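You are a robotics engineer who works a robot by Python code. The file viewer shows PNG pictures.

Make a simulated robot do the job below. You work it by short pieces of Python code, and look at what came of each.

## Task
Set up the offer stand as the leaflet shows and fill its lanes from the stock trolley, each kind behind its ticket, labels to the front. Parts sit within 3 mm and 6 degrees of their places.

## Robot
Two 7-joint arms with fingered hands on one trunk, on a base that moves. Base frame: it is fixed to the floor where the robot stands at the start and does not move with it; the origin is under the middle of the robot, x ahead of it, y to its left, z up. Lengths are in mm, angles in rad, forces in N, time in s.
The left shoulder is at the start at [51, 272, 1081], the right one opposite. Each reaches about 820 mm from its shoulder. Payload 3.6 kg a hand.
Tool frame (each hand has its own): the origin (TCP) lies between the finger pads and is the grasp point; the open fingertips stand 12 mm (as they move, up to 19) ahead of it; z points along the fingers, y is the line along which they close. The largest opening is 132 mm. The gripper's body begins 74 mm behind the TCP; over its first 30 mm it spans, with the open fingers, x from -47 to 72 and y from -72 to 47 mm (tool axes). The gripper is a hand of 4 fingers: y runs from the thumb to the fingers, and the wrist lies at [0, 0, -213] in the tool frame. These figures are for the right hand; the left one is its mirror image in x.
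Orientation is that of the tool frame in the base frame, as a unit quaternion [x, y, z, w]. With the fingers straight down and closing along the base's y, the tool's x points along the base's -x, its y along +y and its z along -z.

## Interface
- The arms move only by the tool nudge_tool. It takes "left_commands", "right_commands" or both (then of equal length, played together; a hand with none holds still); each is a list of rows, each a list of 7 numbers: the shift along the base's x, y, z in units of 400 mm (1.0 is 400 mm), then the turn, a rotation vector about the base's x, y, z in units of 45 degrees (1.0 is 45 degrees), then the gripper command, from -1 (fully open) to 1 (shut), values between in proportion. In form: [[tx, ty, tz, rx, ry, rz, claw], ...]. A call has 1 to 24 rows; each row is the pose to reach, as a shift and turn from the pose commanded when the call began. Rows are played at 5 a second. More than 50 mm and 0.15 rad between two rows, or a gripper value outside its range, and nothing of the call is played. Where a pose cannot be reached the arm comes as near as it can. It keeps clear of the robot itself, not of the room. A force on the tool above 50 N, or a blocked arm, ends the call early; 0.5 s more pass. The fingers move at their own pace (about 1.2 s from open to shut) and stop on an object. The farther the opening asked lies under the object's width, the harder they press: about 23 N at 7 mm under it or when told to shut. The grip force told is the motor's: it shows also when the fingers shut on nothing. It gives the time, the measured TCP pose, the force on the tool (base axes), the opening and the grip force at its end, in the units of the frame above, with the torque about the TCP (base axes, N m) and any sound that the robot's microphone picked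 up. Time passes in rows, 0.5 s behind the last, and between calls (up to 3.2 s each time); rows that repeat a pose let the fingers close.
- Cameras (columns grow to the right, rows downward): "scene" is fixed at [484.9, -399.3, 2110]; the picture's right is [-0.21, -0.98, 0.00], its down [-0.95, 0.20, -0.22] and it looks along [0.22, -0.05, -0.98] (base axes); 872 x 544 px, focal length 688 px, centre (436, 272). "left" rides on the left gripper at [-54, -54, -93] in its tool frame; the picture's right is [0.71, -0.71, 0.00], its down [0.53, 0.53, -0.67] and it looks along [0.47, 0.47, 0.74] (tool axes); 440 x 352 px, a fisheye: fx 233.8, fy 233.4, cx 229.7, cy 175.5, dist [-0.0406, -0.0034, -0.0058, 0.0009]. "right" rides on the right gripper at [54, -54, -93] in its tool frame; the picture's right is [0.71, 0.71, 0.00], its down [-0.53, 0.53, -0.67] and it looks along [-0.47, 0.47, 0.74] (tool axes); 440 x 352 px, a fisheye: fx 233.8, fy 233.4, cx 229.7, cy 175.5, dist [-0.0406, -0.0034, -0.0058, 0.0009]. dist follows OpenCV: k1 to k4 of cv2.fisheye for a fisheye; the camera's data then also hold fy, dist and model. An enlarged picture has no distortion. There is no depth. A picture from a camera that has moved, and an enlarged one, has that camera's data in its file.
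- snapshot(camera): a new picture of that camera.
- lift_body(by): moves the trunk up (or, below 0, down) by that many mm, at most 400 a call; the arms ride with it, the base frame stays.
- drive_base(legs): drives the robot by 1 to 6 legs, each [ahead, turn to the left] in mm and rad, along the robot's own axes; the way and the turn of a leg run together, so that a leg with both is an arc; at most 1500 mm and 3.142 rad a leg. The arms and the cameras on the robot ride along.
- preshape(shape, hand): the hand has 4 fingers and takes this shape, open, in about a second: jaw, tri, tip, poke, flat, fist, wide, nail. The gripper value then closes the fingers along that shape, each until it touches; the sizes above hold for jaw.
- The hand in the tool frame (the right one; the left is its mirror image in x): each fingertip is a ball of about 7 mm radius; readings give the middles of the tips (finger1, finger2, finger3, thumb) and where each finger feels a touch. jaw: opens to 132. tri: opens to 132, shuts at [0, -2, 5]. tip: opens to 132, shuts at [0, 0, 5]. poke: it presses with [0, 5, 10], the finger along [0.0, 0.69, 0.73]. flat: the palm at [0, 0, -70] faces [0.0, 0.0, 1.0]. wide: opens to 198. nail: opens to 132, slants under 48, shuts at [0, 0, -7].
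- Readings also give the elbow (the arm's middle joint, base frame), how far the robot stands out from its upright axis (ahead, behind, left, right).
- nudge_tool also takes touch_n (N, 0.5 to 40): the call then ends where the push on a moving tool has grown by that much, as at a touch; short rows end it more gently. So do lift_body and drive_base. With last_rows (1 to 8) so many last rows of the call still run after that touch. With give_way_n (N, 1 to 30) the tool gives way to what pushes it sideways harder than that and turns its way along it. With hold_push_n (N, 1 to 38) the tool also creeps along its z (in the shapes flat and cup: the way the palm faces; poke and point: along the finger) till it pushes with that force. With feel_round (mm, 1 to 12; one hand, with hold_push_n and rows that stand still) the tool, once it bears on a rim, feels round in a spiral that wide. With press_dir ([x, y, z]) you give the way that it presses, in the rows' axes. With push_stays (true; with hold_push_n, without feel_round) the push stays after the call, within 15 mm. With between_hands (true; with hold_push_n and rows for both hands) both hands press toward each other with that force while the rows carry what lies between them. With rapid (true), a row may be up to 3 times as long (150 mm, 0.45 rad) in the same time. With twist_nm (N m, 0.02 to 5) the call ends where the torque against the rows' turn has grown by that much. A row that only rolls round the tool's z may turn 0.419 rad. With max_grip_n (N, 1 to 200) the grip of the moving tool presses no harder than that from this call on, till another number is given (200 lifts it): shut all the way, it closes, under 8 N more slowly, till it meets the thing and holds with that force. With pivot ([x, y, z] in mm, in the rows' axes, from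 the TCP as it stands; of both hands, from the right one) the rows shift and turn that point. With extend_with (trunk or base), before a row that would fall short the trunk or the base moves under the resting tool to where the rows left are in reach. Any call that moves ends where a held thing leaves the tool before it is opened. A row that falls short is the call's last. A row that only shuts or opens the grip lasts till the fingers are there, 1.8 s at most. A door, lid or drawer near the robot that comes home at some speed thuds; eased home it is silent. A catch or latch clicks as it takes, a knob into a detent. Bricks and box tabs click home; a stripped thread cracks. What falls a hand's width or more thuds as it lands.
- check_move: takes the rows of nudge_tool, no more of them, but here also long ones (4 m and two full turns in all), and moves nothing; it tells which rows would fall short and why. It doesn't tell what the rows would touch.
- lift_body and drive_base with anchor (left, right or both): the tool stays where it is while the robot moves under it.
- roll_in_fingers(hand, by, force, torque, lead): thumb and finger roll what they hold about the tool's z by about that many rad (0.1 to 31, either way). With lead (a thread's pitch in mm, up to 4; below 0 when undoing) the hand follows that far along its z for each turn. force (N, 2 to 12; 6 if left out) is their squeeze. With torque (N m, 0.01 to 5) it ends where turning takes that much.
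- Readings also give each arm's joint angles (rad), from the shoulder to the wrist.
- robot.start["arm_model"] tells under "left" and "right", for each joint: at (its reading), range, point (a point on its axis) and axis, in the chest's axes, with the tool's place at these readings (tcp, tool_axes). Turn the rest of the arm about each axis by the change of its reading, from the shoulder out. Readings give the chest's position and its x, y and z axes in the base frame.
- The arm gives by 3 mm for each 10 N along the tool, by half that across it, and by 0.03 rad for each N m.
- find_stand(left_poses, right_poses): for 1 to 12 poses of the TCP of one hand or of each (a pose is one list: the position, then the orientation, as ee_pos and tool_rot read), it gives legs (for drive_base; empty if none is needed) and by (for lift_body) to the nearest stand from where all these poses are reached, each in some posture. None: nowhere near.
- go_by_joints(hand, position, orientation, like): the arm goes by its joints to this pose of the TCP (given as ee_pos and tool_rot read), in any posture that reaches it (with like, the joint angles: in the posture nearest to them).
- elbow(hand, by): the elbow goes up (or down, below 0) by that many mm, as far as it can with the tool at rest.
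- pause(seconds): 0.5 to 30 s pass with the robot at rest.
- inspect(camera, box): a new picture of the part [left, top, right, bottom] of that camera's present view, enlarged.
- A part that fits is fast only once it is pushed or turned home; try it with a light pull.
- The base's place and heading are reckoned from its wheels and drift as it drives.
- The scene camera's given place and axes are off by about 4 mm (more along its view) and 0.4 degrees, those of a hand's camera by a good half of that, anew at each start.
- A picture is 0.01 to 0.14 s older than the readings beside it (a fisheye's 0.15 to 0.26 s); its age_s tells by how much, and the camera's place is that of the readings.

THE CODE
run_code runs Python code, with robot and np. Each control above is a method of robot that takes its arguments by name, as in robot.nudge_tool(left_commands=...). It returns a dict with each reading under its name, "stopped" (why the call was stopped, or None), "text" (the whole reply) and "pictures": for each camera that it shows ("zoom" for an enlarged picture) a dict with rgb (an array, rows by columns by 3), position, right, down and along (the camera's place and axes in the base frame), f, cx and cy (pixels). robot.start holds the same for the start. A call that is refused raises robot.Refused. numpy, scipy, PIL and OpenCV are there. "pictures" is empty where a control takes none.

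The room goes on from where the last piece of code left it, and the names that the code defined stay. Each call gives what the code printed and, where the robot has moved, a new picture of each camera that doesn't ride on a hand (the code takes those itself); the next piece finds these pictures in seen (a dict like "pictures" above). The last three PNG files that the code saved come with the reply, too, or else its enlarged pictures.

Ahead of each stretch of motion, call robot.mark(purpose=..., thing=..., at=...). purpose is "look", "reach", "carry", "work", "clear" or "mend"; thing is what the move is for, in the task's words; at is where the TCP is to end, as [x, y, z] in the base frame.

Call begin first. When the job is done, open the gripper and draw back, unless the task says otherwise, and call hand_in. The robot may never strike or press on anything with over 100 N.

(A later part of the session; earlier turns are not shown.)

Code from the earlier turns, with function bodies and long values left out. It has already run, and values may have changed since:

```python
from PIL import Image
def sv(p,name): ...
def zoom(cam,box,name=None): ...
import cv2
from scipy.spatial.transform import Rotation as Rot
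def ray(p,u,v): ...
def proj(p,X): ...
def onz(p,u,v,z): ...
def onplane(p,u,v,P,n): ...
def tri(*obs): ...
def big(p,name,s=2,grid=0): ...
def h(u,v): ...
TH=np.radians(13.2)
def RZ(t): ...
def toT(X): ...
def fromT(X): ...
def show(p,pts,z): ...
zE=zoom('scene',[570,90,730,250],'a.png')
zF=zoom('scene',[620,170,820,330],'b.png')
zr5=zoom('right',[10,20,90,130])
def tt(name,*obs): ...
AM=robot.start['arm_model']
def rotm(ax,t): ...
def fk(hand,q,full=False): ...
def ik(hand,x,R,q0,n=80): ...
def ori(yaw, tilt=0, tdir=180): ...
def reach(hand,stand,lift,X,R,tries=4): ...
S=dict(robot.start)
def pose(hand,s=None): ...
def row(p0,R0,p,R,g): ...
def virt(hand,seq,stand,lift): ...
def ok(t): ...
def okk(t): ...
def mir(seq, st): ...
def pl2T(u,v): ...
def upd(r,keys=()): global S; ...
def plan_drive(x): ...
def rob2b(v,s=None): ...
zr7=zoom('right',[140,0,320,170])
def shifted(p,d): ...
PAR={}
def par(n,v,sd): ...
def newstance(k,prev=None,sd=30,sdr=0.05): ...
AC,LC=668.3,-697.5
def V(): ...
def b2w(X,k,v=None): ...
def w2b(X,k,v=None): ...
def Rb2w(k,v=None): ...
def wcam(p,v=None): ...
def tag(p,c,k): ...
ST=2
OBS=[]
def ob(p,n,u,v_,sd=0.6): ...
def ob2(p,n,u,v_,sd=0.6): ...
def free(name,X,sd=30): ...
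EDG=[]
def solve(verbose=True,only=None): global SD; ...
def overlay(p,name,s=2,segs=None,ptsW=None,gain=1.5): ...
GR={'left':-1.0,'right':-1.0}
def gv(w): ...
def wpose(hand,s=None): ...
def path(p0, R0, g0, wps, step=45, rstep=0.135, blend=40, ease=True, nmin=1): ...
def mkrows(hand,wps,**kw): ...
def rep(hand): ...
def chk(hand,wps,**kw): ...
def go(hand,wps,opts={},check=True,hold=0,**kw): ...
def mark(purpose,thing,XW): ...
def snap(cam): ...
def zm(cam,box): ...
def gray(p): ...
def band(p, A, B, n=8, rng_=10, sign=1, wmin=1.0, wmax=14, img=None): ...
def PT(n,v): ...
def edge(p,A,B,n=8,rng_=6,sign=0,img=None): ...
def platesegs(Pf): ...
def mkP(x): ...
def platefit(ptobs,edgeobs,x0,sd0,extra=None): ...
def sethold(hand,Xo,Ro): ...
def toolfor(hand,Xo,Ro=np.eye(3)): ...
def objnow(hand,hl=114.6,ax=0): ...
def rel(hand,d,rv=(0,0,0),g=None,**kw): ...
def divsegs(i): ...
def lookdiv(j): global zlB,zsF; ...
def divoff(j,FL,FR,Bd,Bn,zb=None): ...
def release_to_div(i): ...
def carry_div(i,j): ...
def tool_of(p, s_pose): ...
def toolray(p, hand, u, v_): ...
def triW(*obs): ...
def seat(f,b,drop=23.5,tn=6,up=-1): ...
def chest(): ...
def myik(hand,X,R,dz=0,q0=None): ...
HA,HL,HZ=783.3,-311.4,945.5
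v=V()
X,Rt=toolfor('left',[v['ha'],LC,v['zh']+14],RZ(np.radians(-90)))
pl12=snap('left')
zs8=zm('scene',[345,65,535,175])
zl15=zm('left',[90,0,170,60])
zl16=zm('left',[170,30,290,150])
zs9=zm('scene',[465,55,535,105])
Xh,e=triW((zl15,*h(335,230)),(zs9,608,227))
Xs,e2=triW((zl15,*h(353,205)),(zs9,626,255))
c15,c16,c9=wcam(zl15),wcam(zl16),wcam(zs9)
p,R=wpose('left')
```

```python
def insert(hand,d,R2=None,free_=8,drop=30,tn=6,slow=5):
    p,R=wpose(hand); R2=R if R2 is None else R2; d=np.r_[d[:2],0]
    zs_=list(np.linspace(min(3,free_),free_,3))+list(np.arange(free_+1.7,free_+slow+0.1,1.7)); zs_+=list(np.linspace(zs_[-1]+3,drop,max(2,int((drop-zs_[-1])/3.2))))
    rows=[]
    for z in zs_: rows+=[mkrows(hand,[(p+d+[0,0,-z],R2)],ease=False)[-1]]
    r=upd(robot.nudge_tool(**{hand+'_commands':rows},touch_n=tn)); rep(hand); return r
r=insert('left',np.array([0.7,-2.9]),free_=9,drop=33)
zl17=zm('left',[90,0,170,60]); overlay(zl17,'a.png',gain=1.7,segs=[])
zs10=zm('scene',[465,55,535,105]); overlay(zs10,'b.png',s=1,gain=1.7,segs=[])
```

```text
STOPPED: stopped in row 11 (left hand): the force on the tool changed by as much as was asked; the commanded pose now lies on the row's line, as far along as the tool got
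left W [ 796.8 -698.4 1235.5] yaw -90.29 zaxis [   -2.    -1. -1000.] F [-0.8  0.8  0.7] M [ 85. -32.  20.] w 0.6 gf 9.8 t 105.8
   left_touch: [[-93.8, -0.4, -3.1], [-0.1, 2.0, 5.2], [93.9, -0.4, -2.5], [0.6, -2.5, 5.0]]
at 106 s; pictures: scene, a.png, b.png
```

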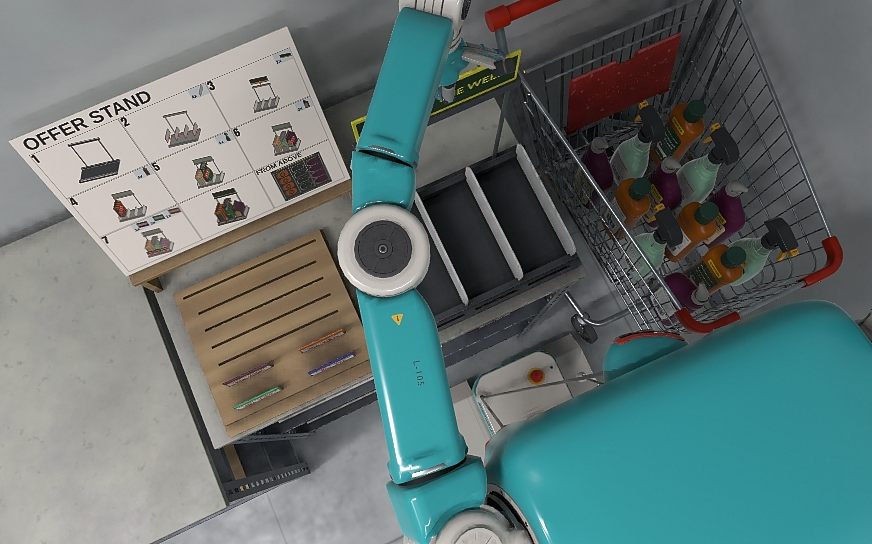

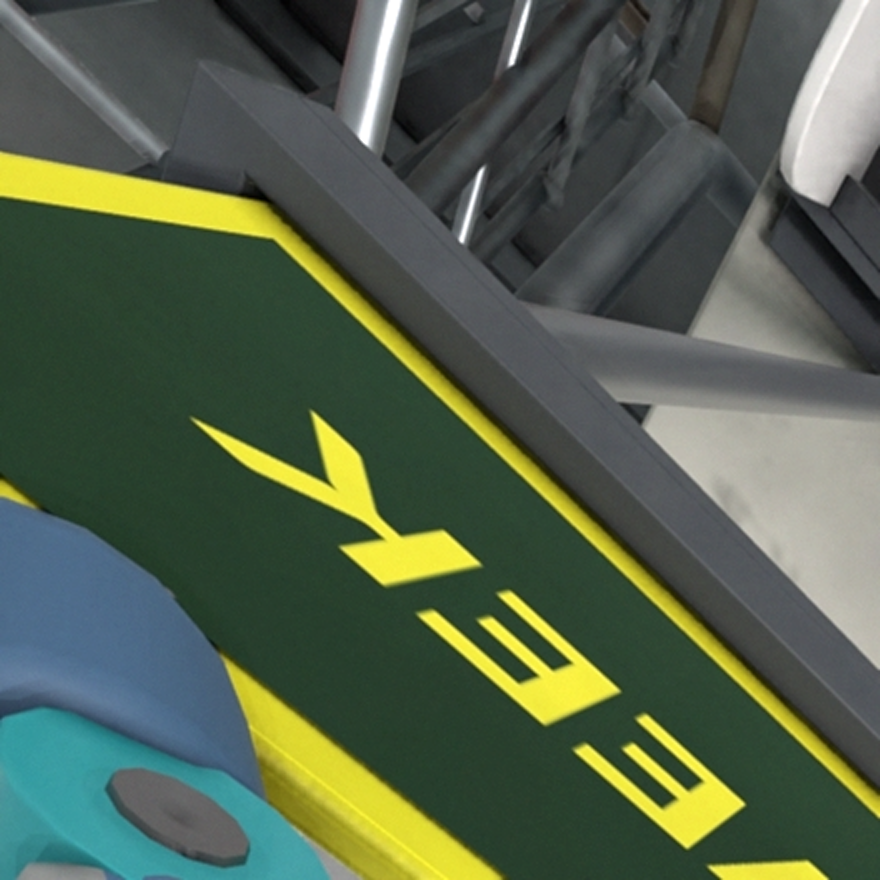

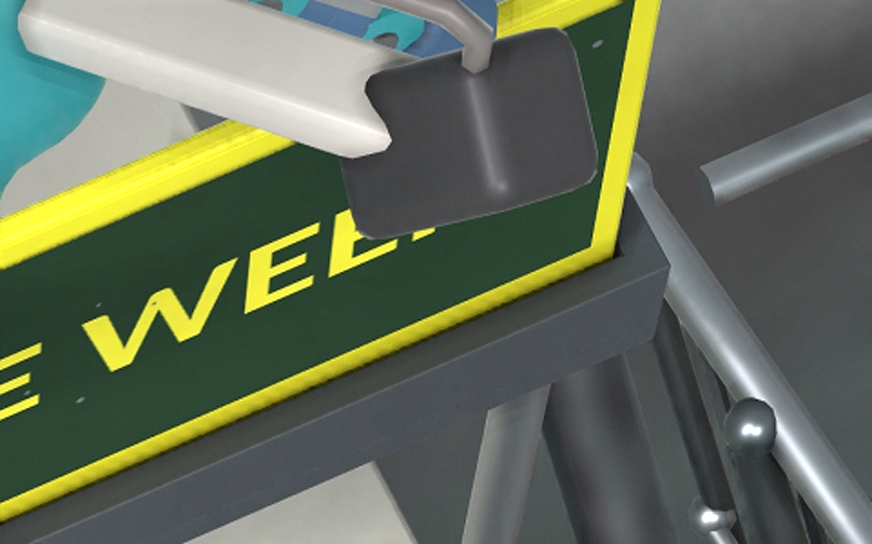

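```python
p,R=wpose('left')
park=np.array([690,-400,1190])
print(chk('left',[(p+[0,0,40],R),([720,-560,1280],ori(-45)),([690,-450,1240],ori(45)),(park,ori(130))]))
mark('clear','header card',park)
r=go('left',[(p,R,gv(22))],hold=2,nmin=1,ease=False)
assert all(not isinstance(t,(list,tuple,np.ndarray)) for t in (r.get('left_touch',[0]*4)[1],r.get('left_touch',[0]*4)[3]))
pr2=snap('right'); zr8=zm('right',[150,0,310,150]); big(zr8,'a.png')
```

```text
left hand would fall short: row 21, 22, 23, 24 (row 21: joint 7 at its end (1 is at the shoulder); short by 5.0 mm and 2.217 rad; another posture of the arm reaches the last pose; with extend_with the robot looks for a place from which the rows are in reach)
left W [ 795.6 -697.8 1233.7] yaw -90.29 zaxis [   -2.    -1. -1000.] F [0.2 0.  1. ] M [ 49.  29. -10.] w 21.5 gf 0.2 t 107.8
   left_mean force: [-0.24, 0.16, 2.32]
   left_touch: [[-95.7, 0.6, -2.7], -, [95.2, 0.4, -3.9], -]
   right_mean force: [0.08, -0.03, -0.2]
at 108 s; pictures: scene, a.png
```

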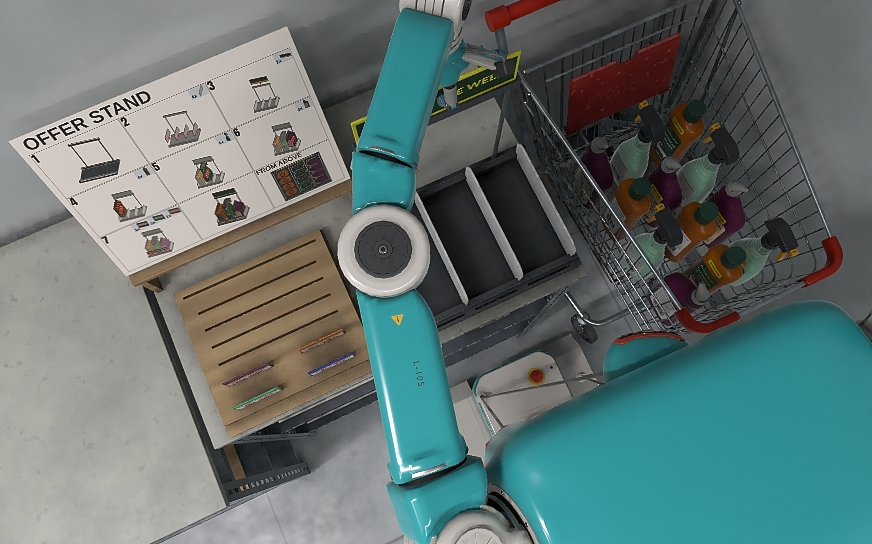

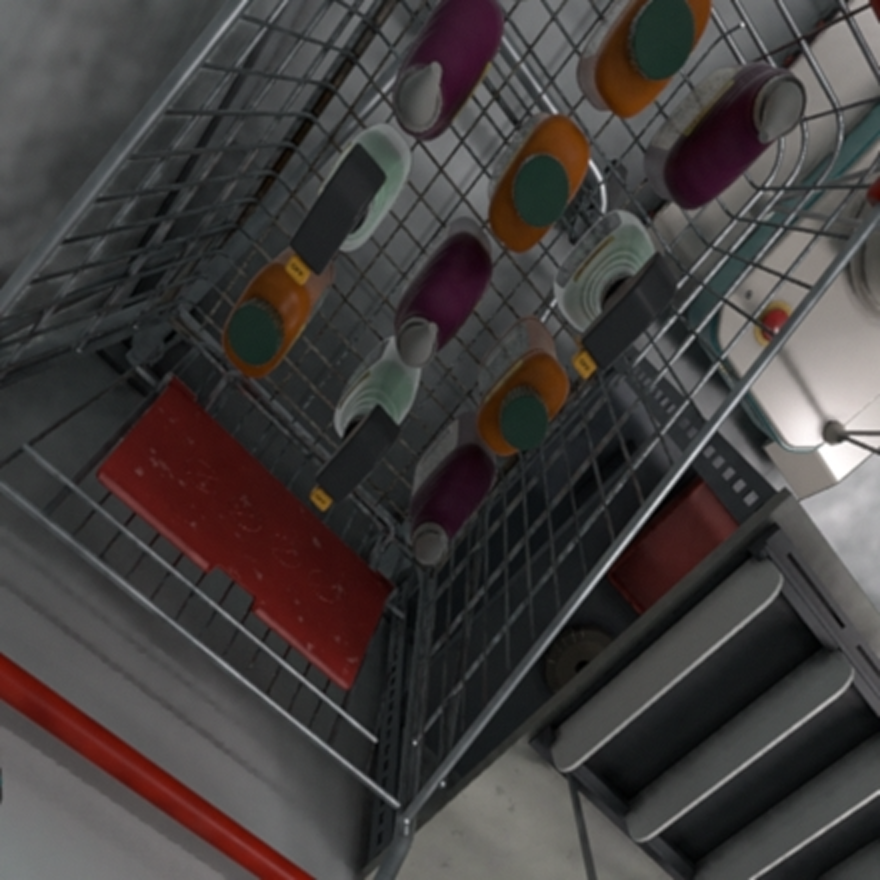

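```python
zr9=zm('right',[185,0,295,65]); big(zr9,'a.png')
zr10=zm('right',[180,40,270,120]); big(zr10,'b.png')
zr11=zm('right',[240,90,350,200]); overlay(zr11,'c.png',gain=1.6)
```

```text
at 108 s; pictures: a.png, b.png, c.png
```

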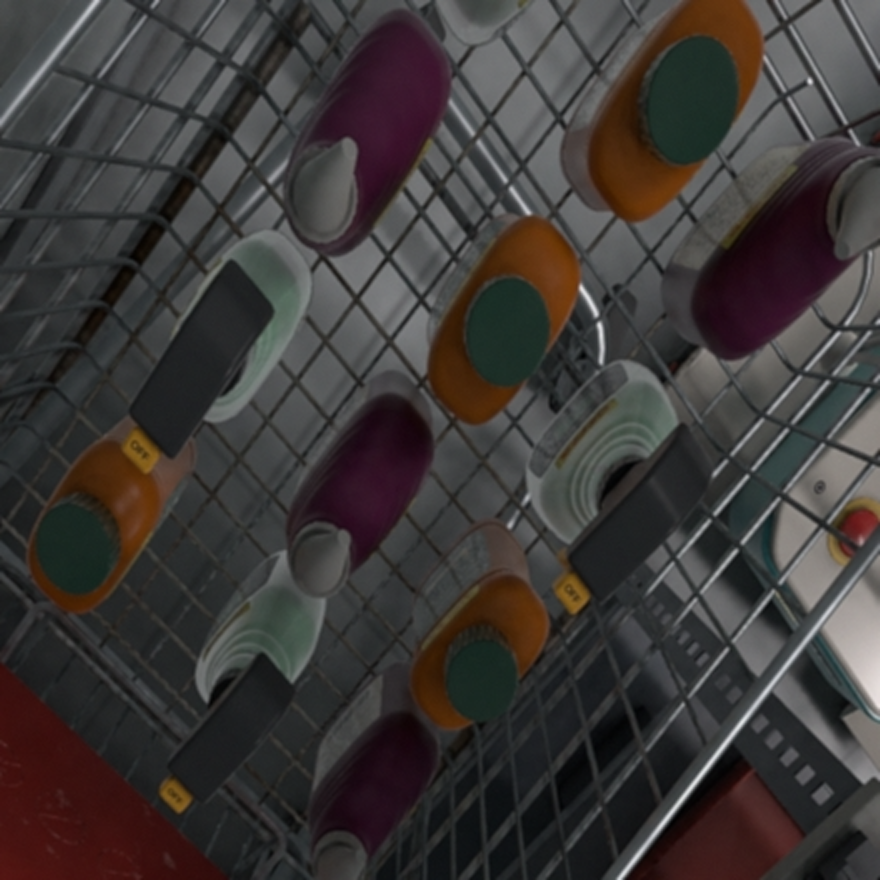

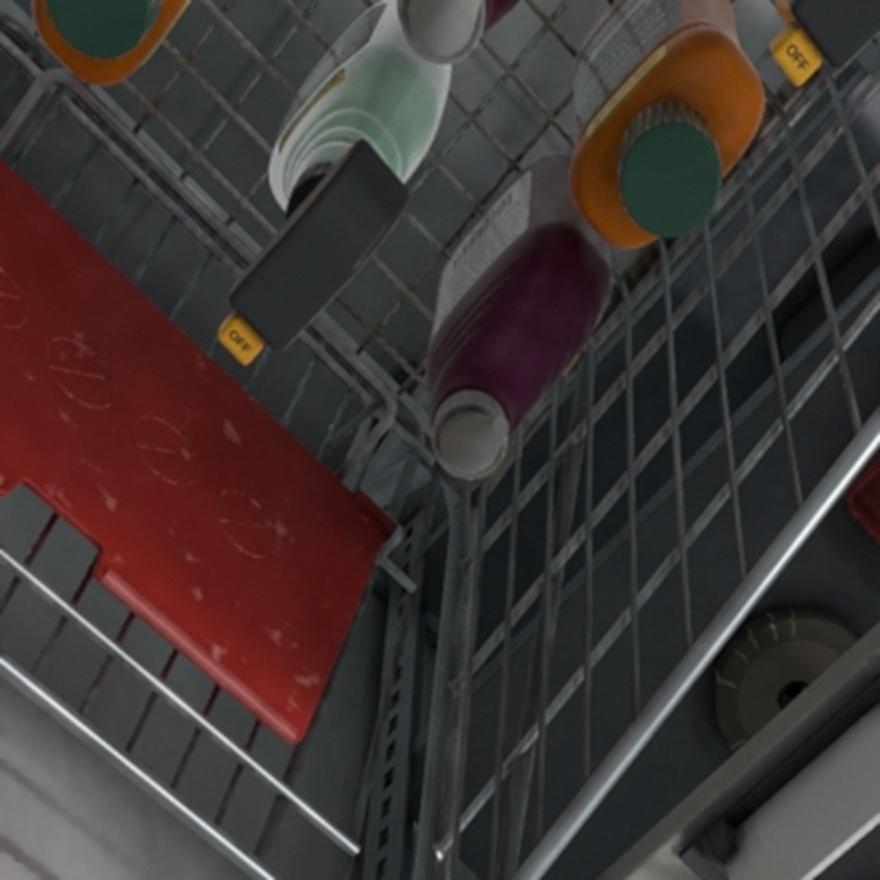

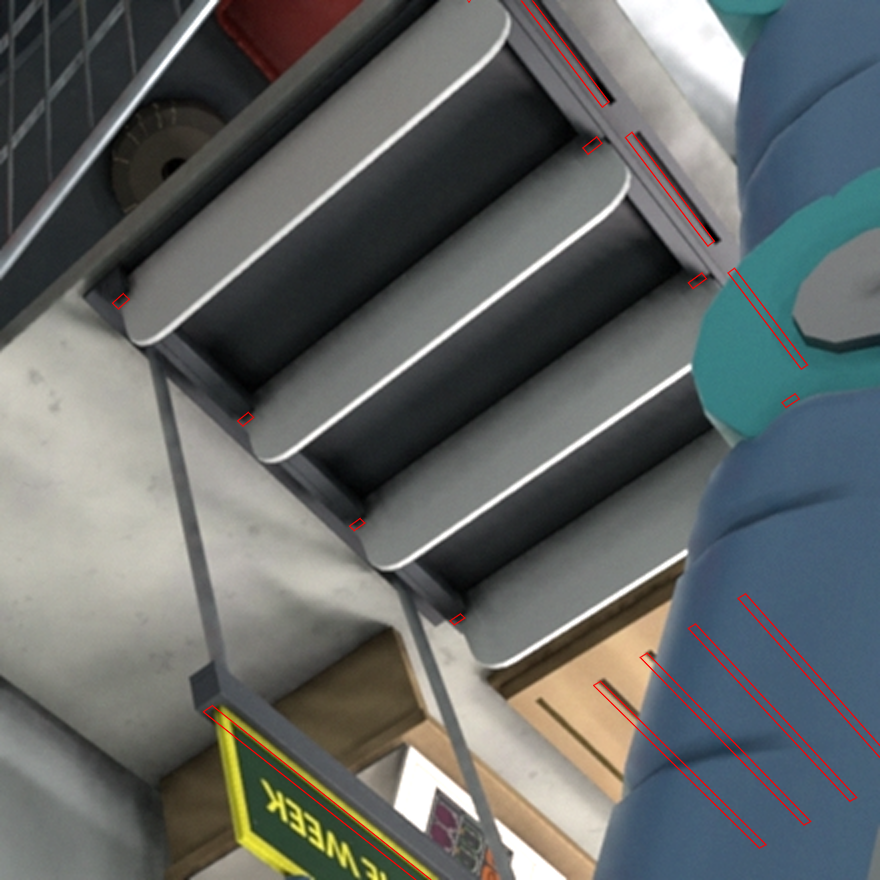

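```python
def shot(p):
    if p['cam']=='scene': return None
    k='sh%s%d_%d_%d'%(p['cam'][0],*[int(round(c)) for c in p['position']]); return k
def addshot(p):
    k=shot(p)
    if k and f'{k}t_0' not in PAR:
        for i in range(3): par(f'{k}t_{i}',0,0.6); par(f'{k}r_{i}',0,0.003)
def wcam(p,v=None):
    v=v or V(); c,k=p['cam'],p['st']; sh=shot(p)
    M=np.stack([p['right'],p['down'],p['along']],1).astype(float); U,_,Vt=np.linalg.svd(M); M=U@Vt
    t=np.array([v[f'{c}_t{i}'] for i in range(3)]); rr=np.array([v[f'{c}_r{i}'] for i in range(3)])
    if sh and f'{sh}t_0' in v:
        t=t+[v[f'{sh}t_{i}'] for i in range(3)]; rr=rr+[v[f'{sh}r_{i}'] for i in range(3)]
    o=np.array(p['position'],float)+M@t
    M=Rb2w(k,v)@M@Rot.from_rotvec(rr).as_matrix()
    q=dict(p); q['position']=b2w(o,k,v); q['right'],q['down'],q['along']=M.T; return q
def feat(name,*obs,sd=0.8):
    X,e=triW(*obs); n=free(name,X)
    for p,u,v_ in obs: ob(p,n,u,v_,sd*(2 if p['cam']=='scene' else 1))
def H(p,u,v_): return (p,*h(u,v_))
ob2(zr11,('ts',1,-1,0),634,134,0.8); ob2(zr11,('ts',1,1,0),717,242,0.8); ob2(zr11,('ts',2,1,0),609,101,0.8); ob2(zr11,('y',3,-1,0),604,681,0.8); ob2(zr11,('y',2,-1,0),651,654,1)
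ob2(zl15,('hs',-1,-1),353,205,1)
feat('O1',(zF,492,290),H(zr7,573,327),H(zr9,692,100))
feat('O2',(zF,398,139),H(zr7,458,485),H(zr9,508,331),H(zr5,78,437))
feat('O3',(zE,411,325),H(zr7,472,682),H(zr9,481,681),H(zr10,671,180),H(zr5,300,652))
feat('O4',(zE,597,60),H(zr7,181,636),H(zr9,74,548),H(zr5,68,638))
feat('G1n',(zF,689,278),H(zr7,498,103))
feat('G2n',(zF,234,125),H(zr7,528,640),H(zr9,573,593))
feat('G3n',(zE,661,122),H(zr7,206,594),H(zr9,141,450))
feat('G4n',(zE,417,48),H(zr7,271,777),H(zr9,176,795),H(zr10,241,343))
for o in OBS+EDG: addshot(o[0])
import time; t0=time.time(); s=solve(); print(time.time()-t0)
v=V()
for k in ('O1','O2','O3','O4','G1n','G2n','G3n','G4n'): print(k,PT(('f',k),v),[round(SD[f'{k}_{i}'],1) for i in range(3)])
```

```text
rms 0.469676805262454
scene_t0=-4.5±2.4, scene_r0=-3.0±2.0, scene_t1=-3.2±2.7, scene_r1=0.7±1.8, scene_t2=2.6±2.1, scene_r2=2.6±3.5, left_t0=-1.3±0.9, left_r0=0.2±2.4, left_t1=-1.0±1.3, left_r1=0.6±2.3, left_t2=-0.5±1.3, left_r2=1.3±2.5, right_t0=-0.2±1.9, right_r0=-0.9±2.4, right_t1=0.6±1.8, right_r1=-1.7±2.3, right_t2=-2.8±1.8, right_r2=-1.1±2.5, st0_x=-2.1±2.3, st0_y=-2.8±2.5, st0_h=4.1±3.6, st1_x=-14.1±1.6, st1_y=-6.6±1.4, st1_h=-19.5±3.3, st2_x=-16.0±0.9, st2_y=-5.9±0.7, st2_h=-17.3±2.2, P=108.1±0.2, zr=870.3±2.0, zt=865.6±1.9, hl=115.5±0.2, hb=107.7±0.2, nw=2.4±0.1, ta=541.0±0.3, tl=42.8±0.1, tw=1.9±0.1, zh=1161.5±2.5, ha=796.1±1.0, hhl=131.1±0.4, hw=2.4±0.2, zy=876.8±2.0, yl=-311.5±0.7, ya=643.7±0.5, yp=33.8±0.1, yh=0.6±1.1, yhl=115.3±0.3, yw=2.4±0.4, zd=931.7±1.9, lean0=0.1±0.4, lean1=0.2±0.3, lean2=0.2±0.4, lean3=0.3±0.4
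15.457761287689209
O1 [  427.5 -1153.1   837.4] [np.float64(0.7), np.float64(1.1), np.float64(2.8)]
O2 [  527.3 -1153.    832.3] [np.float64(0.6), np.float64(1.1), np.float64(2.3)]
O3 [  627.5 -1061.    828.5] [np.float64(0.6), np.float64(0.9), np.float64(2.4)]
O4 [  727.  -1245.3   822.4] [np.float64(0.9), np.float64(1.2), np.float64(2.6)]
G1n [  386.9 -1241.6   862.5] [np.float64(0.8), np.float64(1.6), np.float64(3.3)]
G2n [  570.5 -1061.6   855.5] [np.float64(0.7), np.float64(0.9), np.float64(2.5)]
G3n [  670.9 -1244.2   851.2] [np.float64(0.9), np.float64(1.2), np.float64(2.9)]
G4n [  773.4 -1141.1   846.6] [np.float64(0.9), np.float64(1.0), np.float64(2.7)]
at 108 s; pictures: none, as the robot has not moved
```

```python
def mkrows(hand,wps,**kw):
    p0,R0=wpose(hand); wps=[(w[0],R0 if w[1] is None else w[1],GR[hand] if len(w)<3 or w[2] is None else w[2]) for w in wps]
    sm=path(p0,R0,GR[hand],wps,**kw); B=Rb2w(ST).T; rows=[]; prev=np.zeros(3)
    for x,R,g in sm:
        rv=Rot.from_matrix(R@R0.T).as_rotvec(); n=np.linalg.norm(rv)
        if n>1e-6:
            alt=rv*(n-2*np.pi)/n
            if np.linalg.norm(alt-prev)<np.linalg.norm(rv-prev): rv=alt
        prev=rv
        rows.append([float(c) for c in list(B@(x-p0)/400)+list(B@rv/(np.pi/4))+[np.clip(g,-1,1)]])
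    return rows
LEAN=rotm([0,1,0],np.radians(2.86))
def cap(r,c): return np.array([427.4+99.9*r,-1061-92.1*c,837.5-5*r])
BOT={'O1':(0,1,1),'O2':(1,1,-1),'O3':(2,0,-1),'O4':(3,2,1),'G1':(0,2,1),'G2':(1,0,-1),'G3':(2,2,-1),'G4':(3,1,-1),'P1':(0,0,-1),'P2':(1,2,1),'P3':(2,1,1),'P4':(3,0,1)}
def Rbot(n): return LEAN@RZ(np.radians(-90*BOT[n][2]))   # bottle frame: as on the stand (label toward -x)
c,A=chest(); cw=b2w(c,ST); base=b2w([*S['robot x, y, heading'][:2],0],ST); hd0=S['robot x, y, heading'][2]-TH+V()[f'st{ST}_h']; print(base,np.degrees(hd0),cw)
def ikst(hand,stand,zc,X,R,q0):
    Rr=RZ(np.radians(stand[2])); Ac=rotm([0,1,0],0.02)
    x=Ac.T@(Rr.T@(np.array(X,float)-[stand[0],stand[1],0])-[6,0,zc]); return ik(hand,x,Ac.T@Rr.T@R,q0)
ROWA=[747.5,694.7,641.9,589.1]; LANE=[LC+108.1,LC,LC-108.1]
def trial(n,lane,rw,stand,zc,tilt=12,yaw=45,tdir=180):
    Rs=ori(yaw,tilt,tdir); off={'O':[0,0,-12],'G':[0,0,10],'P':[0,26.6,-25]}[n[0]]
    Rb=Rbot(n); X=cap(*BOT[n][:2])+Rb@off; Rg=Rb@Rs
    Xs=np.array([ROWA[rw],LANE[lane],1064])+off
    seq=[(X+[0,0,330],Rg),(X+[0,0,160],Rg),(X,Rg),(Xs+[-15,0,90],Rs),(Xs,Rs)]; o=[]
    for i,(x,R) in enumerate(seq):
        best=None
        for q7 in (2.5,1,-0.5,-2):
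            q0=np.array(AM['right']['at']); q0[6]=q7
            if i<3: q0[:4]=[1.8,1.5,-1.6,1.6]
            q,e,er=ikst('right',stand,zc,x,R,q0)
            if best is None or e+300*er<best[1]+300*best[2]: best=(q,e,er)
            if e<1 and er<0.005: break
        q,e,er=best; o.append('%s(q4 %.1f q7 %.1f)'%('ok' if e<1 and er<.005 else 'X%.0f'%(e+300*er),q[3],q[6]))
    print(n,' '.join(o))
for stand in [(216,-743,10)]:
  for zc in (1260,):
    for n,lane,rw in [('O4',0,0),('O3',0,1),('O2',0,2),('O1',0,3),('G4',1,0),('G3',1,1),('G2',1,2),('G1',1,3),('P4',2,0),('P3',2,1),('P2',2,2),('P1',2,3)]:
        trial(n,lane,rw,stand,zc,tilt=12 if (rw==0 or n[0]=='G') else 0)
```

```text
[ 214.1 -744.5    0. ] -1.1301872082979811 [ 216.7 -747.6 1333.8]
O4 ok(q4 1.5 q7 2.7) ok(q4 1.5 q7 2.8) ok(q4 1.2 q7 2.8) ok(q4 0.9 q7 1.9) ok(q4 0.8 q7 1.9)
O3 ok(q4 2.1 q7 0.1) ok(q4 2.1 q7 0.2) ok(q4 1.8 q7 0.3) ok(q4 0.9 q7 1.9) ok(q4 0.9 q7 1.9)
O2 ok(q4 2.4 q7 -0.1) ok(q4 2.4 q7 0.0) ok(q4 2.1 q7 0.3) ok(q4 1.2 q7 2.1) ok(q4 1.2 q7 2.1)
O1 X32(q4 2.5 q7 2.8) X28(q4 2.5 q7 2.9) ok(q4 2.3 q7 3.0) ok(q4 1.4 q7 2.2) ok(q4 1.4 q7 2.2)
G4 ok(q4 1.5 q7 -0.4) ok(q4 1.5 q7 -0.5) ok(q4 1.2 q7 -0.6) ok(q4 1.4 q7 2.0) ok(q4 1.4 q7 2.1)
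G3 ok(q4 1.7 q7 -0.6) ok(q4 1.7 q7 -0.7) ok(q4 1.5 q7 -0.9) ok(q4 1.6 q7 2.1) ok(q4 1.6 q7 2.2)
G2 ok(q4 2.4 q7 0.1) ok(q4 2.5 q7 0.1) ok(q4 2.2 q7 0.4) ok(q4 1.8 q7 2.3) ok(q4 1.8 q7 2.4)
G1 X15(q4 2.5 q7 2.8) ok(q4 2.5 q7 2.9) ok(q4 2.2 q7 -2.6) ok(q4 1.9 q7 2.4) ok(q4 1.9 q7 2.6)
P4 ok(q4 1.6 q7 3.0) X8(q4 1.5 q7 3.0) ok(q4 1.2 q7 3.0) ok(q4 1.7 q7 2.0) ok(q4 1.6 q7 2.1)
P3 ok(q4 1.9 q7 2.9) ok(q4 1.9 q7 3.0) ok(q4 1.6 q7 3.0) ok(q4 1.7 q7 1.9) ok(q4 1.6 q7 2.0)
P2 ok(q4 2.1 q7 2.7) ok(q4 2.1 q7 2.8) ok(q4 1.8 q7 2.9) ok(q4 1.9 q7 2.1) ok(q4 1.9 q7 2.2)
P1 X109(q4 2.5 q7 -0.3) X85(q4 2.5 q7 0.5) ok(q4 2.4 q7 1.1) ok(q4 2.1 q7 2.2) ok(q4 2.0 q7 2.3)
at 108 s; pictures: none, as the robot has not moved
```

```python
p,R=wpose('left'); park=np.array([665,-390,1200])
mark('clear','header card',park)
r=go('left',[(p+[0,0,40],R),([740,-620,1280],R),(park,ori(-90))],blend=30)
zs11=zm('scene',[335,40,600,350]); overlay(zs11,'a.png',s=1,gain=1.3)
mark('reach','orange bottle',cap(3,2))
r=upd(robot.drive_base(legs=[[0,float(np.radians(11))]])); print(r['robot x, y, heading'])
r=upd(robot.lift_body(by=-75)); 
newstance(3,prev=2,sd=3,sdr=0.01); ST=3
rep('left'); rep('right'); print(b2w([*S['robot x, y, heading'][:2],0],ST),np.degrees(S['robot x, y, heading'][2]-TH+V()['st3_h']),S['chest position'])
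pl13=snap('left'); pr3=snap('right'); overlay(pr3,'b.png',gain=1.3,ptsW=[cap(r_,c_) for r_ in range(4) for c_ in range(3)]); overlay(pl13,'c.png',gain=1.1)
```

```text
left W [ 665.8 -391.  1201.5] yaw -89.65 zaxis [    1.    -4. -1000.] F [-0.8  0.6  0.1] M [ -7. -29. -10.] w 21.9 gf 0.1 t 110.7
[398.0, -677.8, 0.422]
left W [ 589.3 -320.  1126.4] yaw -78.52 zaxis [    3.    -6. -1000.] F [ 0.2 -0.  -0.9] M [22.  5.  0.] w 21.9 gf 0.1 t 113.9
right W [  687.  -1089.8  1472.9] yaw 9.93 zaxis [   -4.     0. -1000.] F [-0.6 -0.2  0.1] M [-24.  27. -10.] w 131.9 gf 0.1 t 113.9
[ 215.8 -749.2    0. ] 9.985194017239989 [400.5, -683.6, 1256.2]
at 114 s; pictures: scene, a.png, b.png, c.png
```

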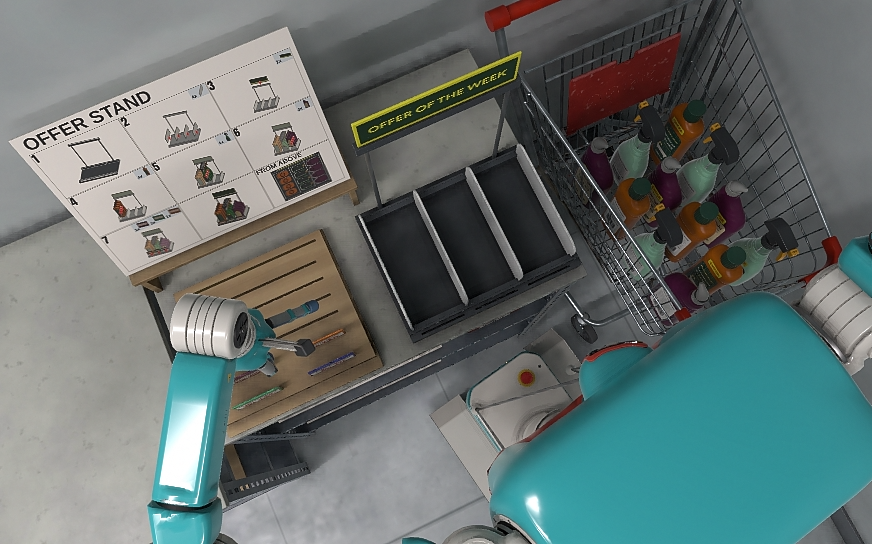

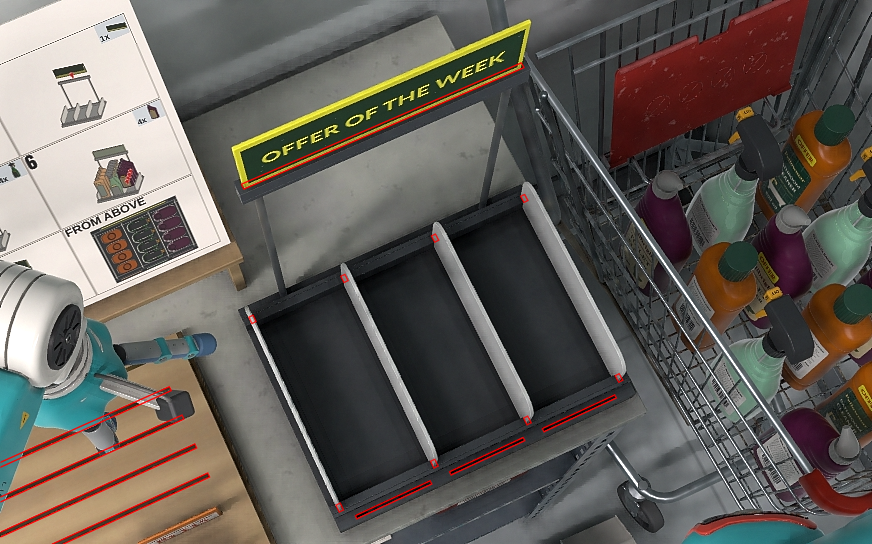

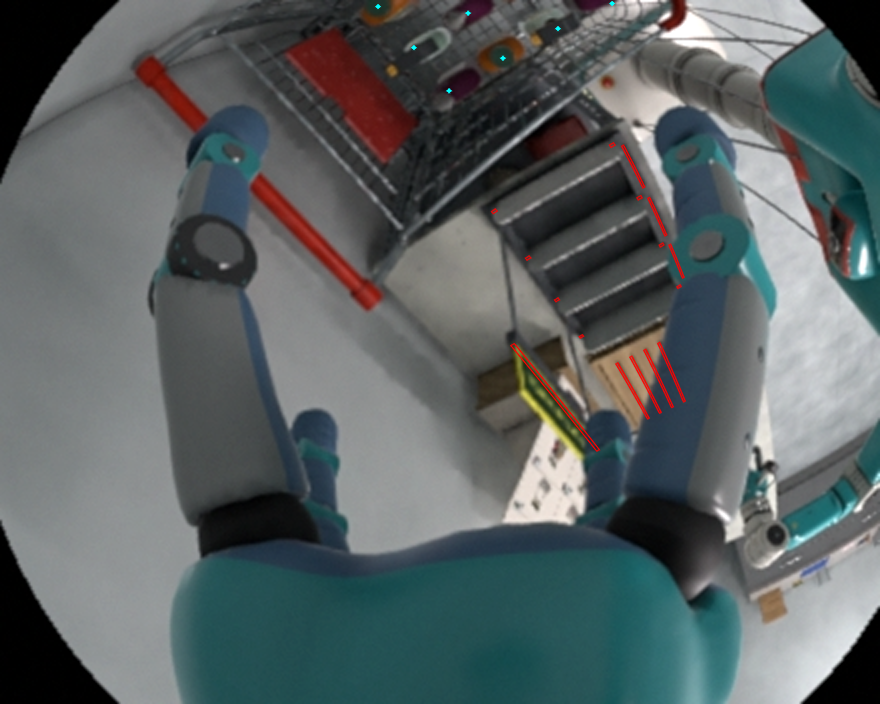

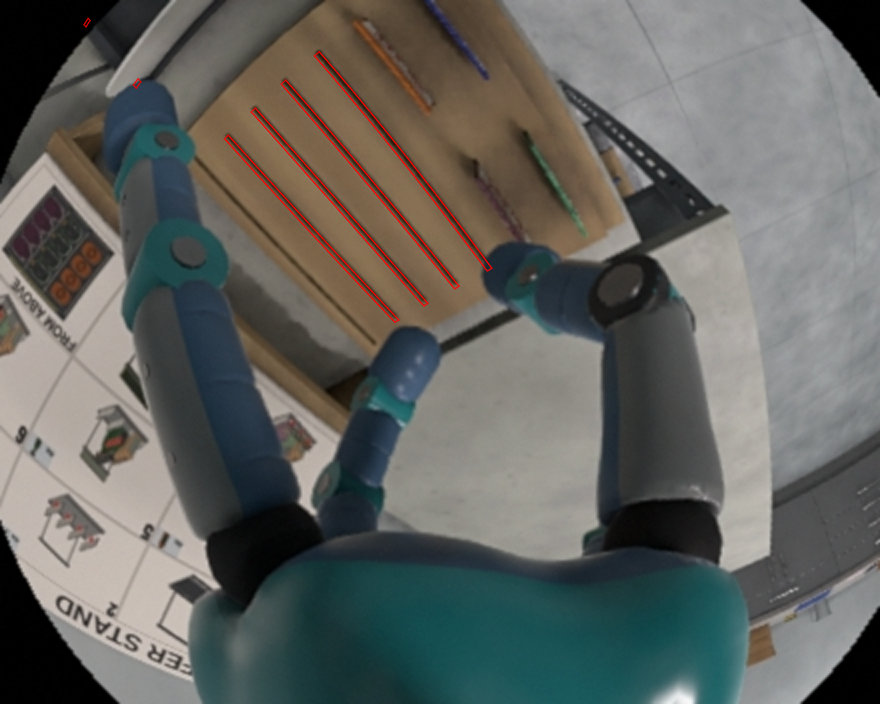

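```python
zl18=zm('left',[100,0,260,170]); zr12=zm('right',[230,50,350,190]); v=V()
for p in (zl18,zr12): addshot(p)
for i in range(4):
    b=band(zl18,PT(('y',i,-0.9,0),v),PT(('y',i,0.7,0),v),n=5,rng_=9,sign=-1,wmin=2,wmax=8); print(np.round(b[:,2],1),np.round(b[:,3],1)); EDG.append((zl18,('y',i,-1,0),('y',i,1,0),b[:,:2],0.6))
overlay(zl18,'a.png',gain=1.2,segs=[]); overlay(zr12,'b.png',gain=1.6,segs=[])
```

```text
[6.  5.4 5.  4.6 4.3] [4.8 4.5 4.5 4.7 4.8]
[5.4 5.  4.6 4.3 4. ] [5.2 5.5 5.7 5.9 5.8]
[5.  4.6 4.2 3.9 3.6] [5.9 6.  5.9 5.6 5.4]
[4.6 4.3 3.8 3.7 3.4] [4.8 5.  4.9 4.9 5. ]
at 114 s; pictures: a.png, b.png
```

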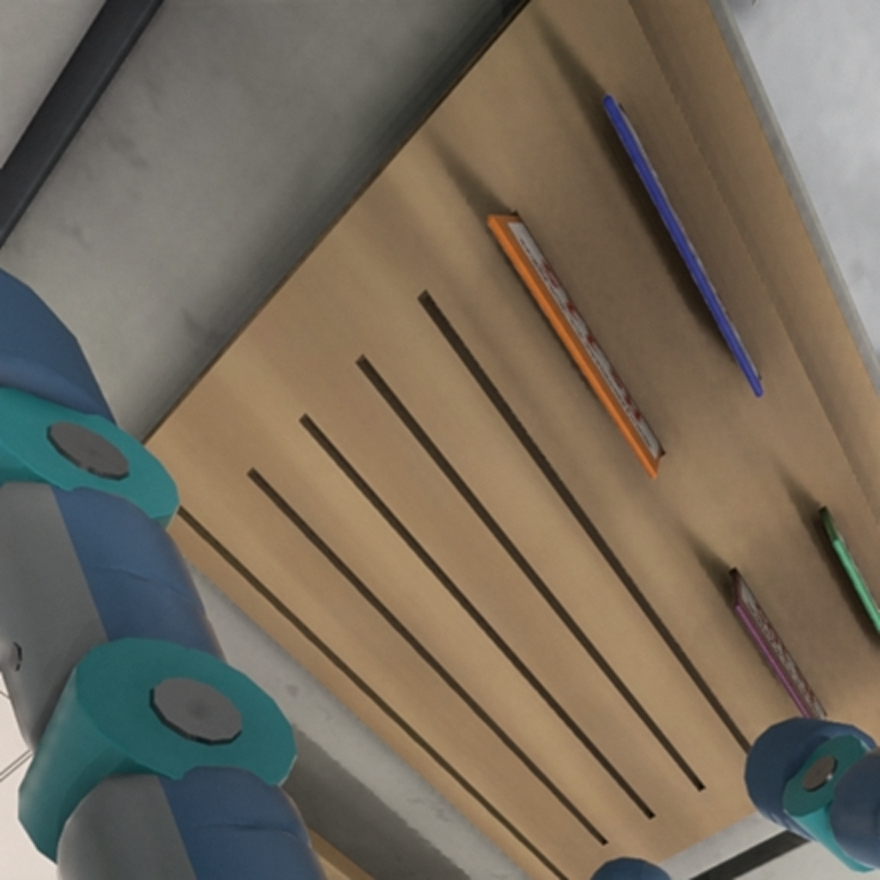

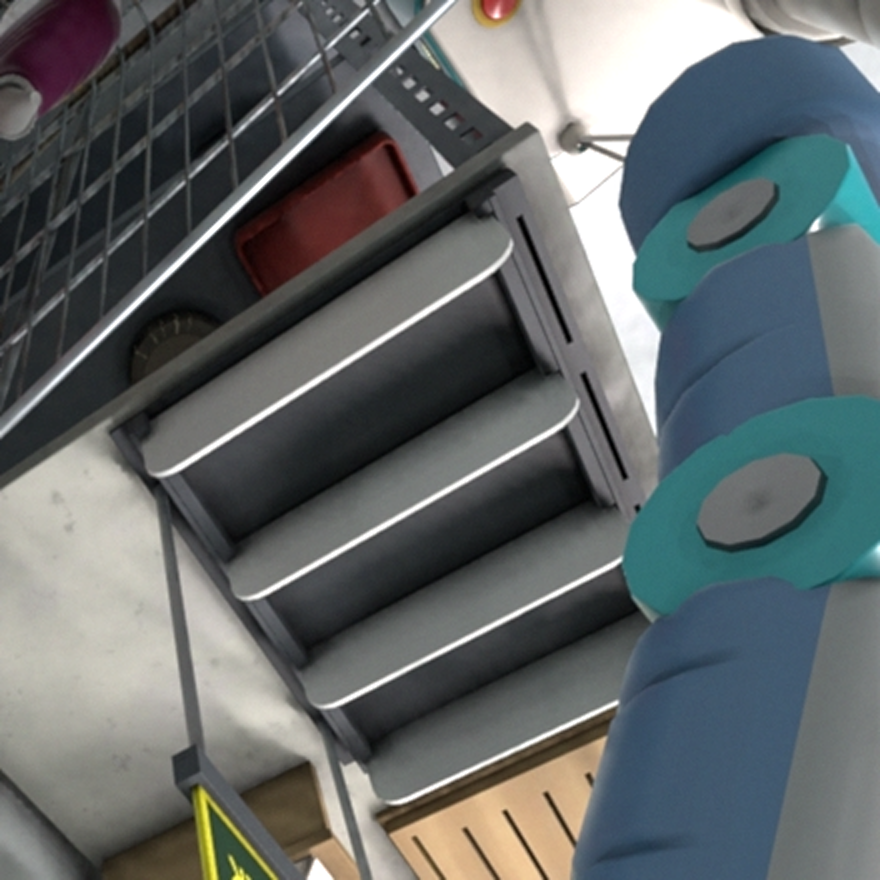

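```python
for i,uv in enumerate([(423,294),(359,357),(302,417),(251,470)]): ob2(zl18,('y',i,-1,0),*uv,0.7)
for i,uv in zip((1,2,3),[(702,790),(652,817),(604,843)]): ob2(zl18,('y',i,1,0),*uv,0.7)
ob2(zr12,('ts',2,-1,0),521,214,0.7); ob2(zr12,('ts',2,1,0),571,343,0.7); ob2(zr12,('ts',1,-1,0),583,373,0.7); ob2(zr12,('ts',1,1,0),626,479,0.7)
for i,uv in zip((3,2,1,0),[(466,829),(506,810),(546,792),(587,774)]): ob2(zr12,('y',i,-1,0),*uv,0.8)
zr13=zm('right',[170,0,290,70]); addshot(zr13); big(zr13,'b.png')
s=solve(only=('st','right','left'))
def rectify(p,z0,box,name,s=2.0,lean=True,gain=1.6,grid=None):
    a0,a1,l0,l1=box; A,L=np.meshgrid(np.arange(a1,a0,-1/s),np.arange(l1,l0,-1/s),indexing='ij')
    Z=z0-(0.05*(A-427.4) if lean else 0*A)
    uv=proj(wcam(p),np.stack([A.ravel(),L.ravel(),Z.ravel()],1)).reshape(*A.shape,2).astype(np.float32)
    im=cv2.remap(np.clip(np.asarray(p['rgb']).astype(float)*gain,0,255).astype(np.uint8),uv[...,0],uv[...,1],cv2.INTER_CUBIC)
    for poly in grid or []:
        q=np.stack([(l1-poly[:,1])*s,(a1-poly[:,0])*s],1); cv2.polylines(im,[np.round(q*16).astype(np.int32)],True,(255,255,0),1,cv2.LINE_AA,4)
    if name: Image.fromarray(im).save(name)
    return im
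def sup(w,t,n=3.5,N=48):
    th=np.linspace(0,2*np.pi,N,endpoint=False); return np.stack([t/2*np.sign(np.cos(th))*np.abs(np.cos(th))**(2/n),w/2*np.sign(np.sin(th))*np.abs(np.sin(th))**(2/n),0*th],1)
g=[cap(*BOT[n][:2])+(sup(81,48)+[0,0,-55])@Rbot(n).T for n in ('O1','O2','O3','O4')]
rectify(zr9,837.5-55,(370,790,-1310,-1000),'a.png',s=2.4,grid=g)
```

```text
rms 0.46757406870061974
left_t0=-1.2±0.8, left_r0=-0.9±2.2, left_t1=-1.0±1.3, left_r1=1.0±2.3, left_t2=-0.7±1.3, left_r2=1.1±2.3, right_t0=-0.4±1.8, right_r0=-1.0±2.3, right_t1=0.6±1.7, right_r1=-2.2±2.1, right_t2=-2.7±1.8, right_r2=-1.0±2.4, st0_x=-2.0±2.2, st0_y=-2.3±2.4, st0_h=4.3±3.6, st1_x=-13.9±1.5, st1_y=-6.5±1.3, st1_h=-19.9±3.2, st2_x=-15.9±0.8, st2_y=-5.9±0.7, st2_h=-17.5±2.1, st3_x=-14.7±1.4, st3_y=-6.1±1.2, st3_h=-16.1±2.9
at 114 s; pictures: b.png, a.png
```

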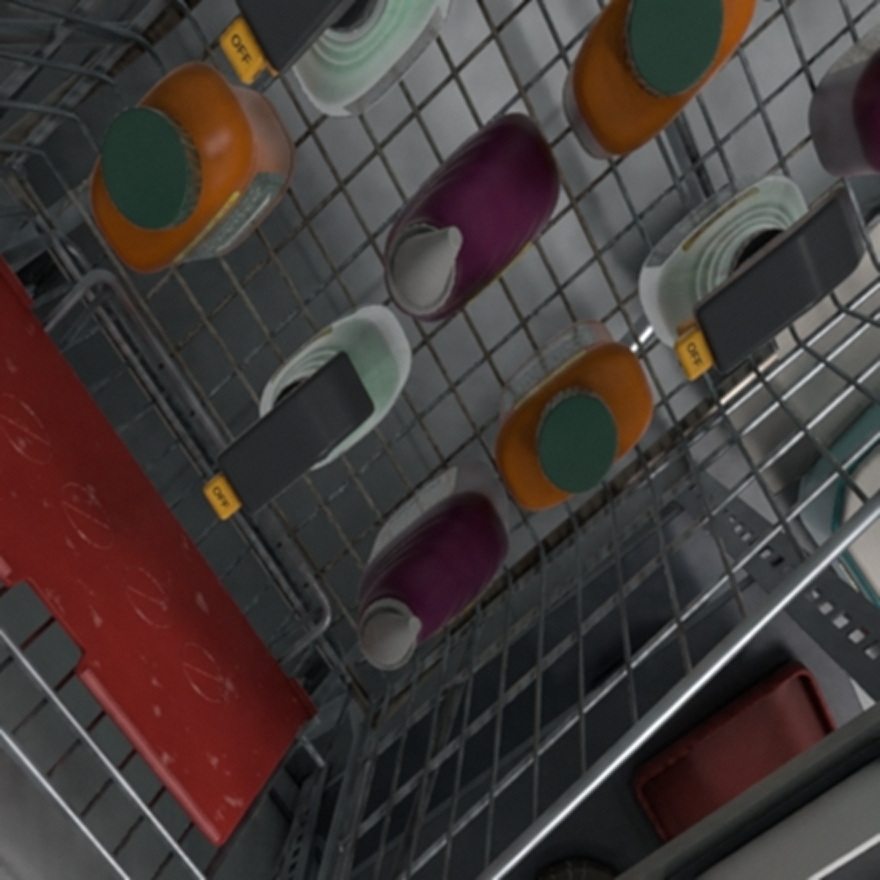

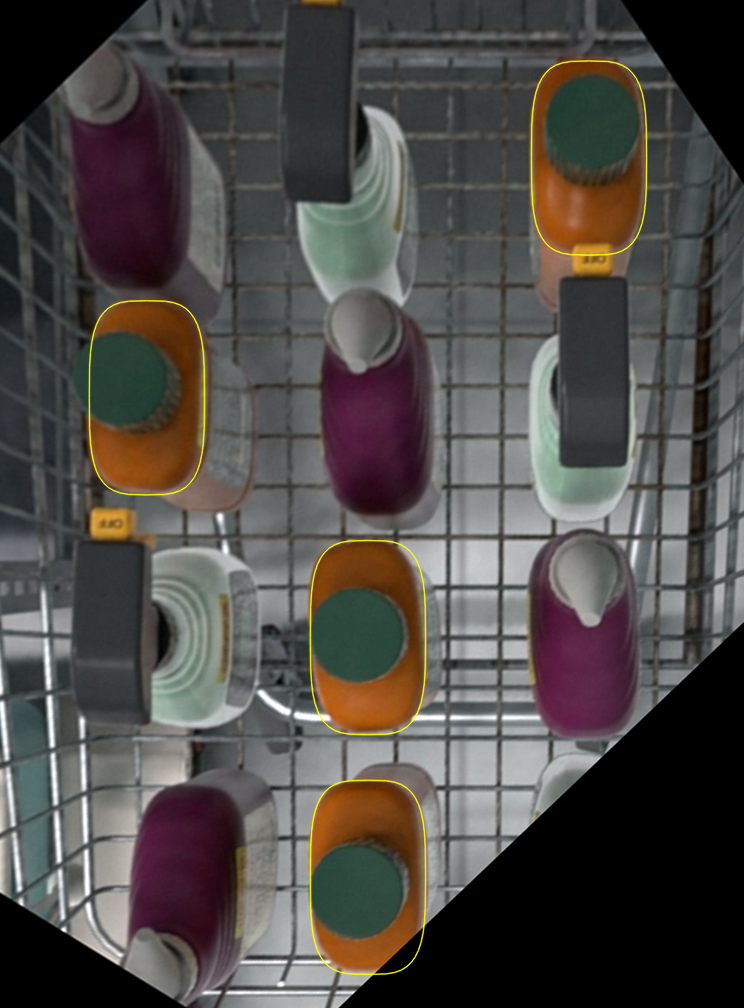

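```python
def grasp_pose(n,yaw,tilt,off,tdir=180):
    Rb=Rbot(n); top=cap(*BOT[n][:2]); R=Rb@ori(yaw,tilt,tdir)
    return top+Rb@np.array(off,float)-R[:,2]*5,R,Rb[:,2]     # off: where the fingertips' middle goes, from the grid point
Xg,Rg,up=grasp_pose('O4',225,12,[0,0,-16])
print(Xg)
Rs=ori(225,12)
print(chk('right',[(Xg+up*200,Rg),(Xg,Rg),(Xg+up*330,Rg),([680,-900,1160],ori(180,12,135)),([720,-590,1150],Rs),([747,-588,1045],Rs)]))
mark('reach','orange bottle',Xg)
r=go('right',[(Xg+up*230,Rg,gv(60)),(Xg+up*55,Rg,gv(58))],blend=100)
print(S['right_joint angles'],S['right_fingertips'])
pr4=snap('right')
def circ(X,Rb,r_,N=24):
    th=np.linspace(0,2*np.pi,N+1); P=X+np.stack([r_*np.cos(th),r_*np.sin(th),0*th],1)@Rb.T; return list(zip(P[:-1],P[1:]))
def loop(P): return list(zip(P,np.roll(P,-1,0)))
def omodel(top,Rb,Hh=205):
    return circ(top,Rb,18)+circ(top-Rb[:,2]*28,Rb,18)+loop(top+(sup(81,48)+[0,0,-55])@Rb.T)+loop(top+(sup(81,48)+[0,0,-Hh])@Rb.T)
overlay(pr4,'a.png',segs=omodel(cap(3,2),Rbot('O4')),gain=1.6)
```

```text
[  726.5 -1244.2   811.4]
right hand would fall short: row 24 (row 24: the arm would meet the robot's body; short by 10.0 mm and 0.0 rad; another posture of the arm reaches the last pose; with extend_with the robot looks for a place from which the rows are in reach)
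right W [  728.5 -1245.7   867.6] yaw 134.63 zaxis [ -52. -206. -977.] F [-1.1  0.5 -0.2] M [19. -5. 10.] w 57.7 gf 0.0 t 119.4
[1.351, 1.244, -2.149, 1.328, -1.347, 0.85, -0.339] [[35.7, -0.2, 4.5], [0.1, 36.3, 5.2], [-36.6, 0.1, 4.6], [-0.1, -36.1, 5.7]]
at 119 s; pictures: scene, a.png
```

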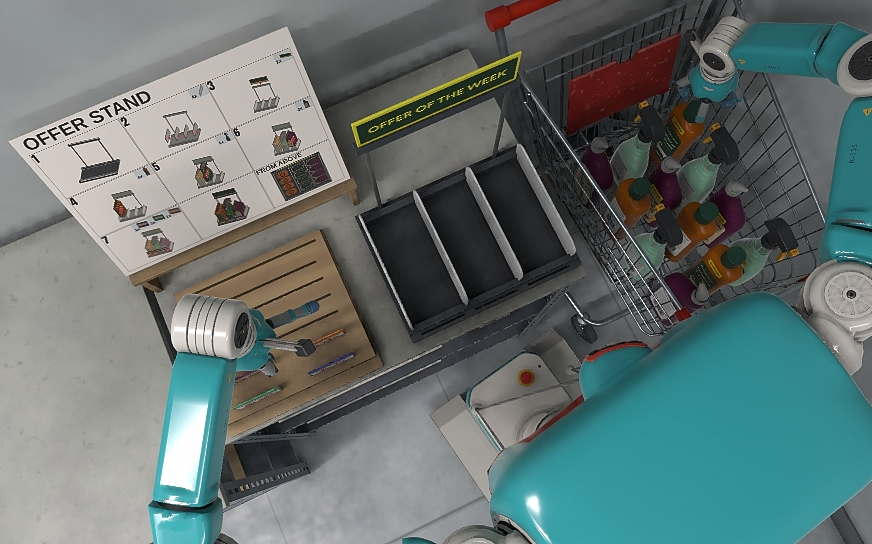

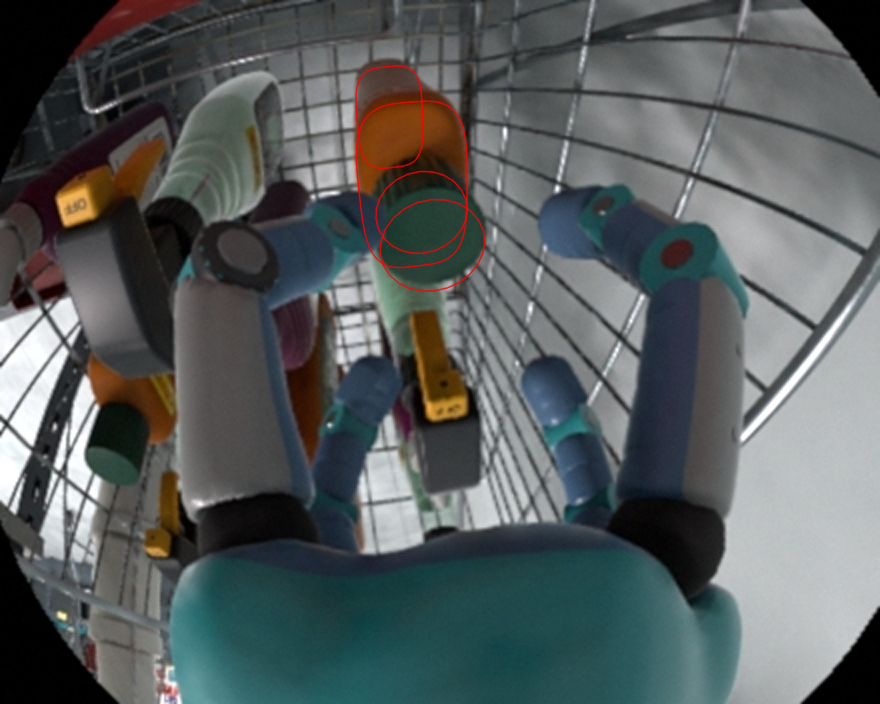

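```python
zr14=zm('right',[140,20,320,210]); addshot(zr14)
p,R=wpose('right'); tips=np.array(S['right_fingertips'])@R.T+p
overlay(zr14,'a.png',segs=omodel(cap(3,2),Rbot('O4')),ptsW=tips,gain=1.8)
for tilt,td in ((12,180),(14,205),(16,215),(18,225)):
    X2,R2,up=grasp_pose('O4',225,tilt,[0,0,-16],td); Rs=ori(225,tilt,td)
    print(tilt,td,chk('right',[(X2,R2),(X2+up*330,R2),([680,-900,1160],ori(190,tilt,td-35)),([720,-586,1150],Rs),([752,-584,1045],Rs)]))
```

```text
12 180 right hand would fall short: row 24 (row 24: the arm would meet the robot's body; short by 35.0 mm and 0.0 rad; no clear posture reaches the last pose from here; it does with the base 100.0 mm ahead and 0.0 to the left; it does with the tool turned by [0.244, 0.07, 0.052] rad about the base axes; with extend_with the robot looks for a place from which the rows are in reach)
14 205 every row is in reach
16 215 every row is in reach
18 225 every row is in reach
at 119 s; pictures: scene, a.png
```

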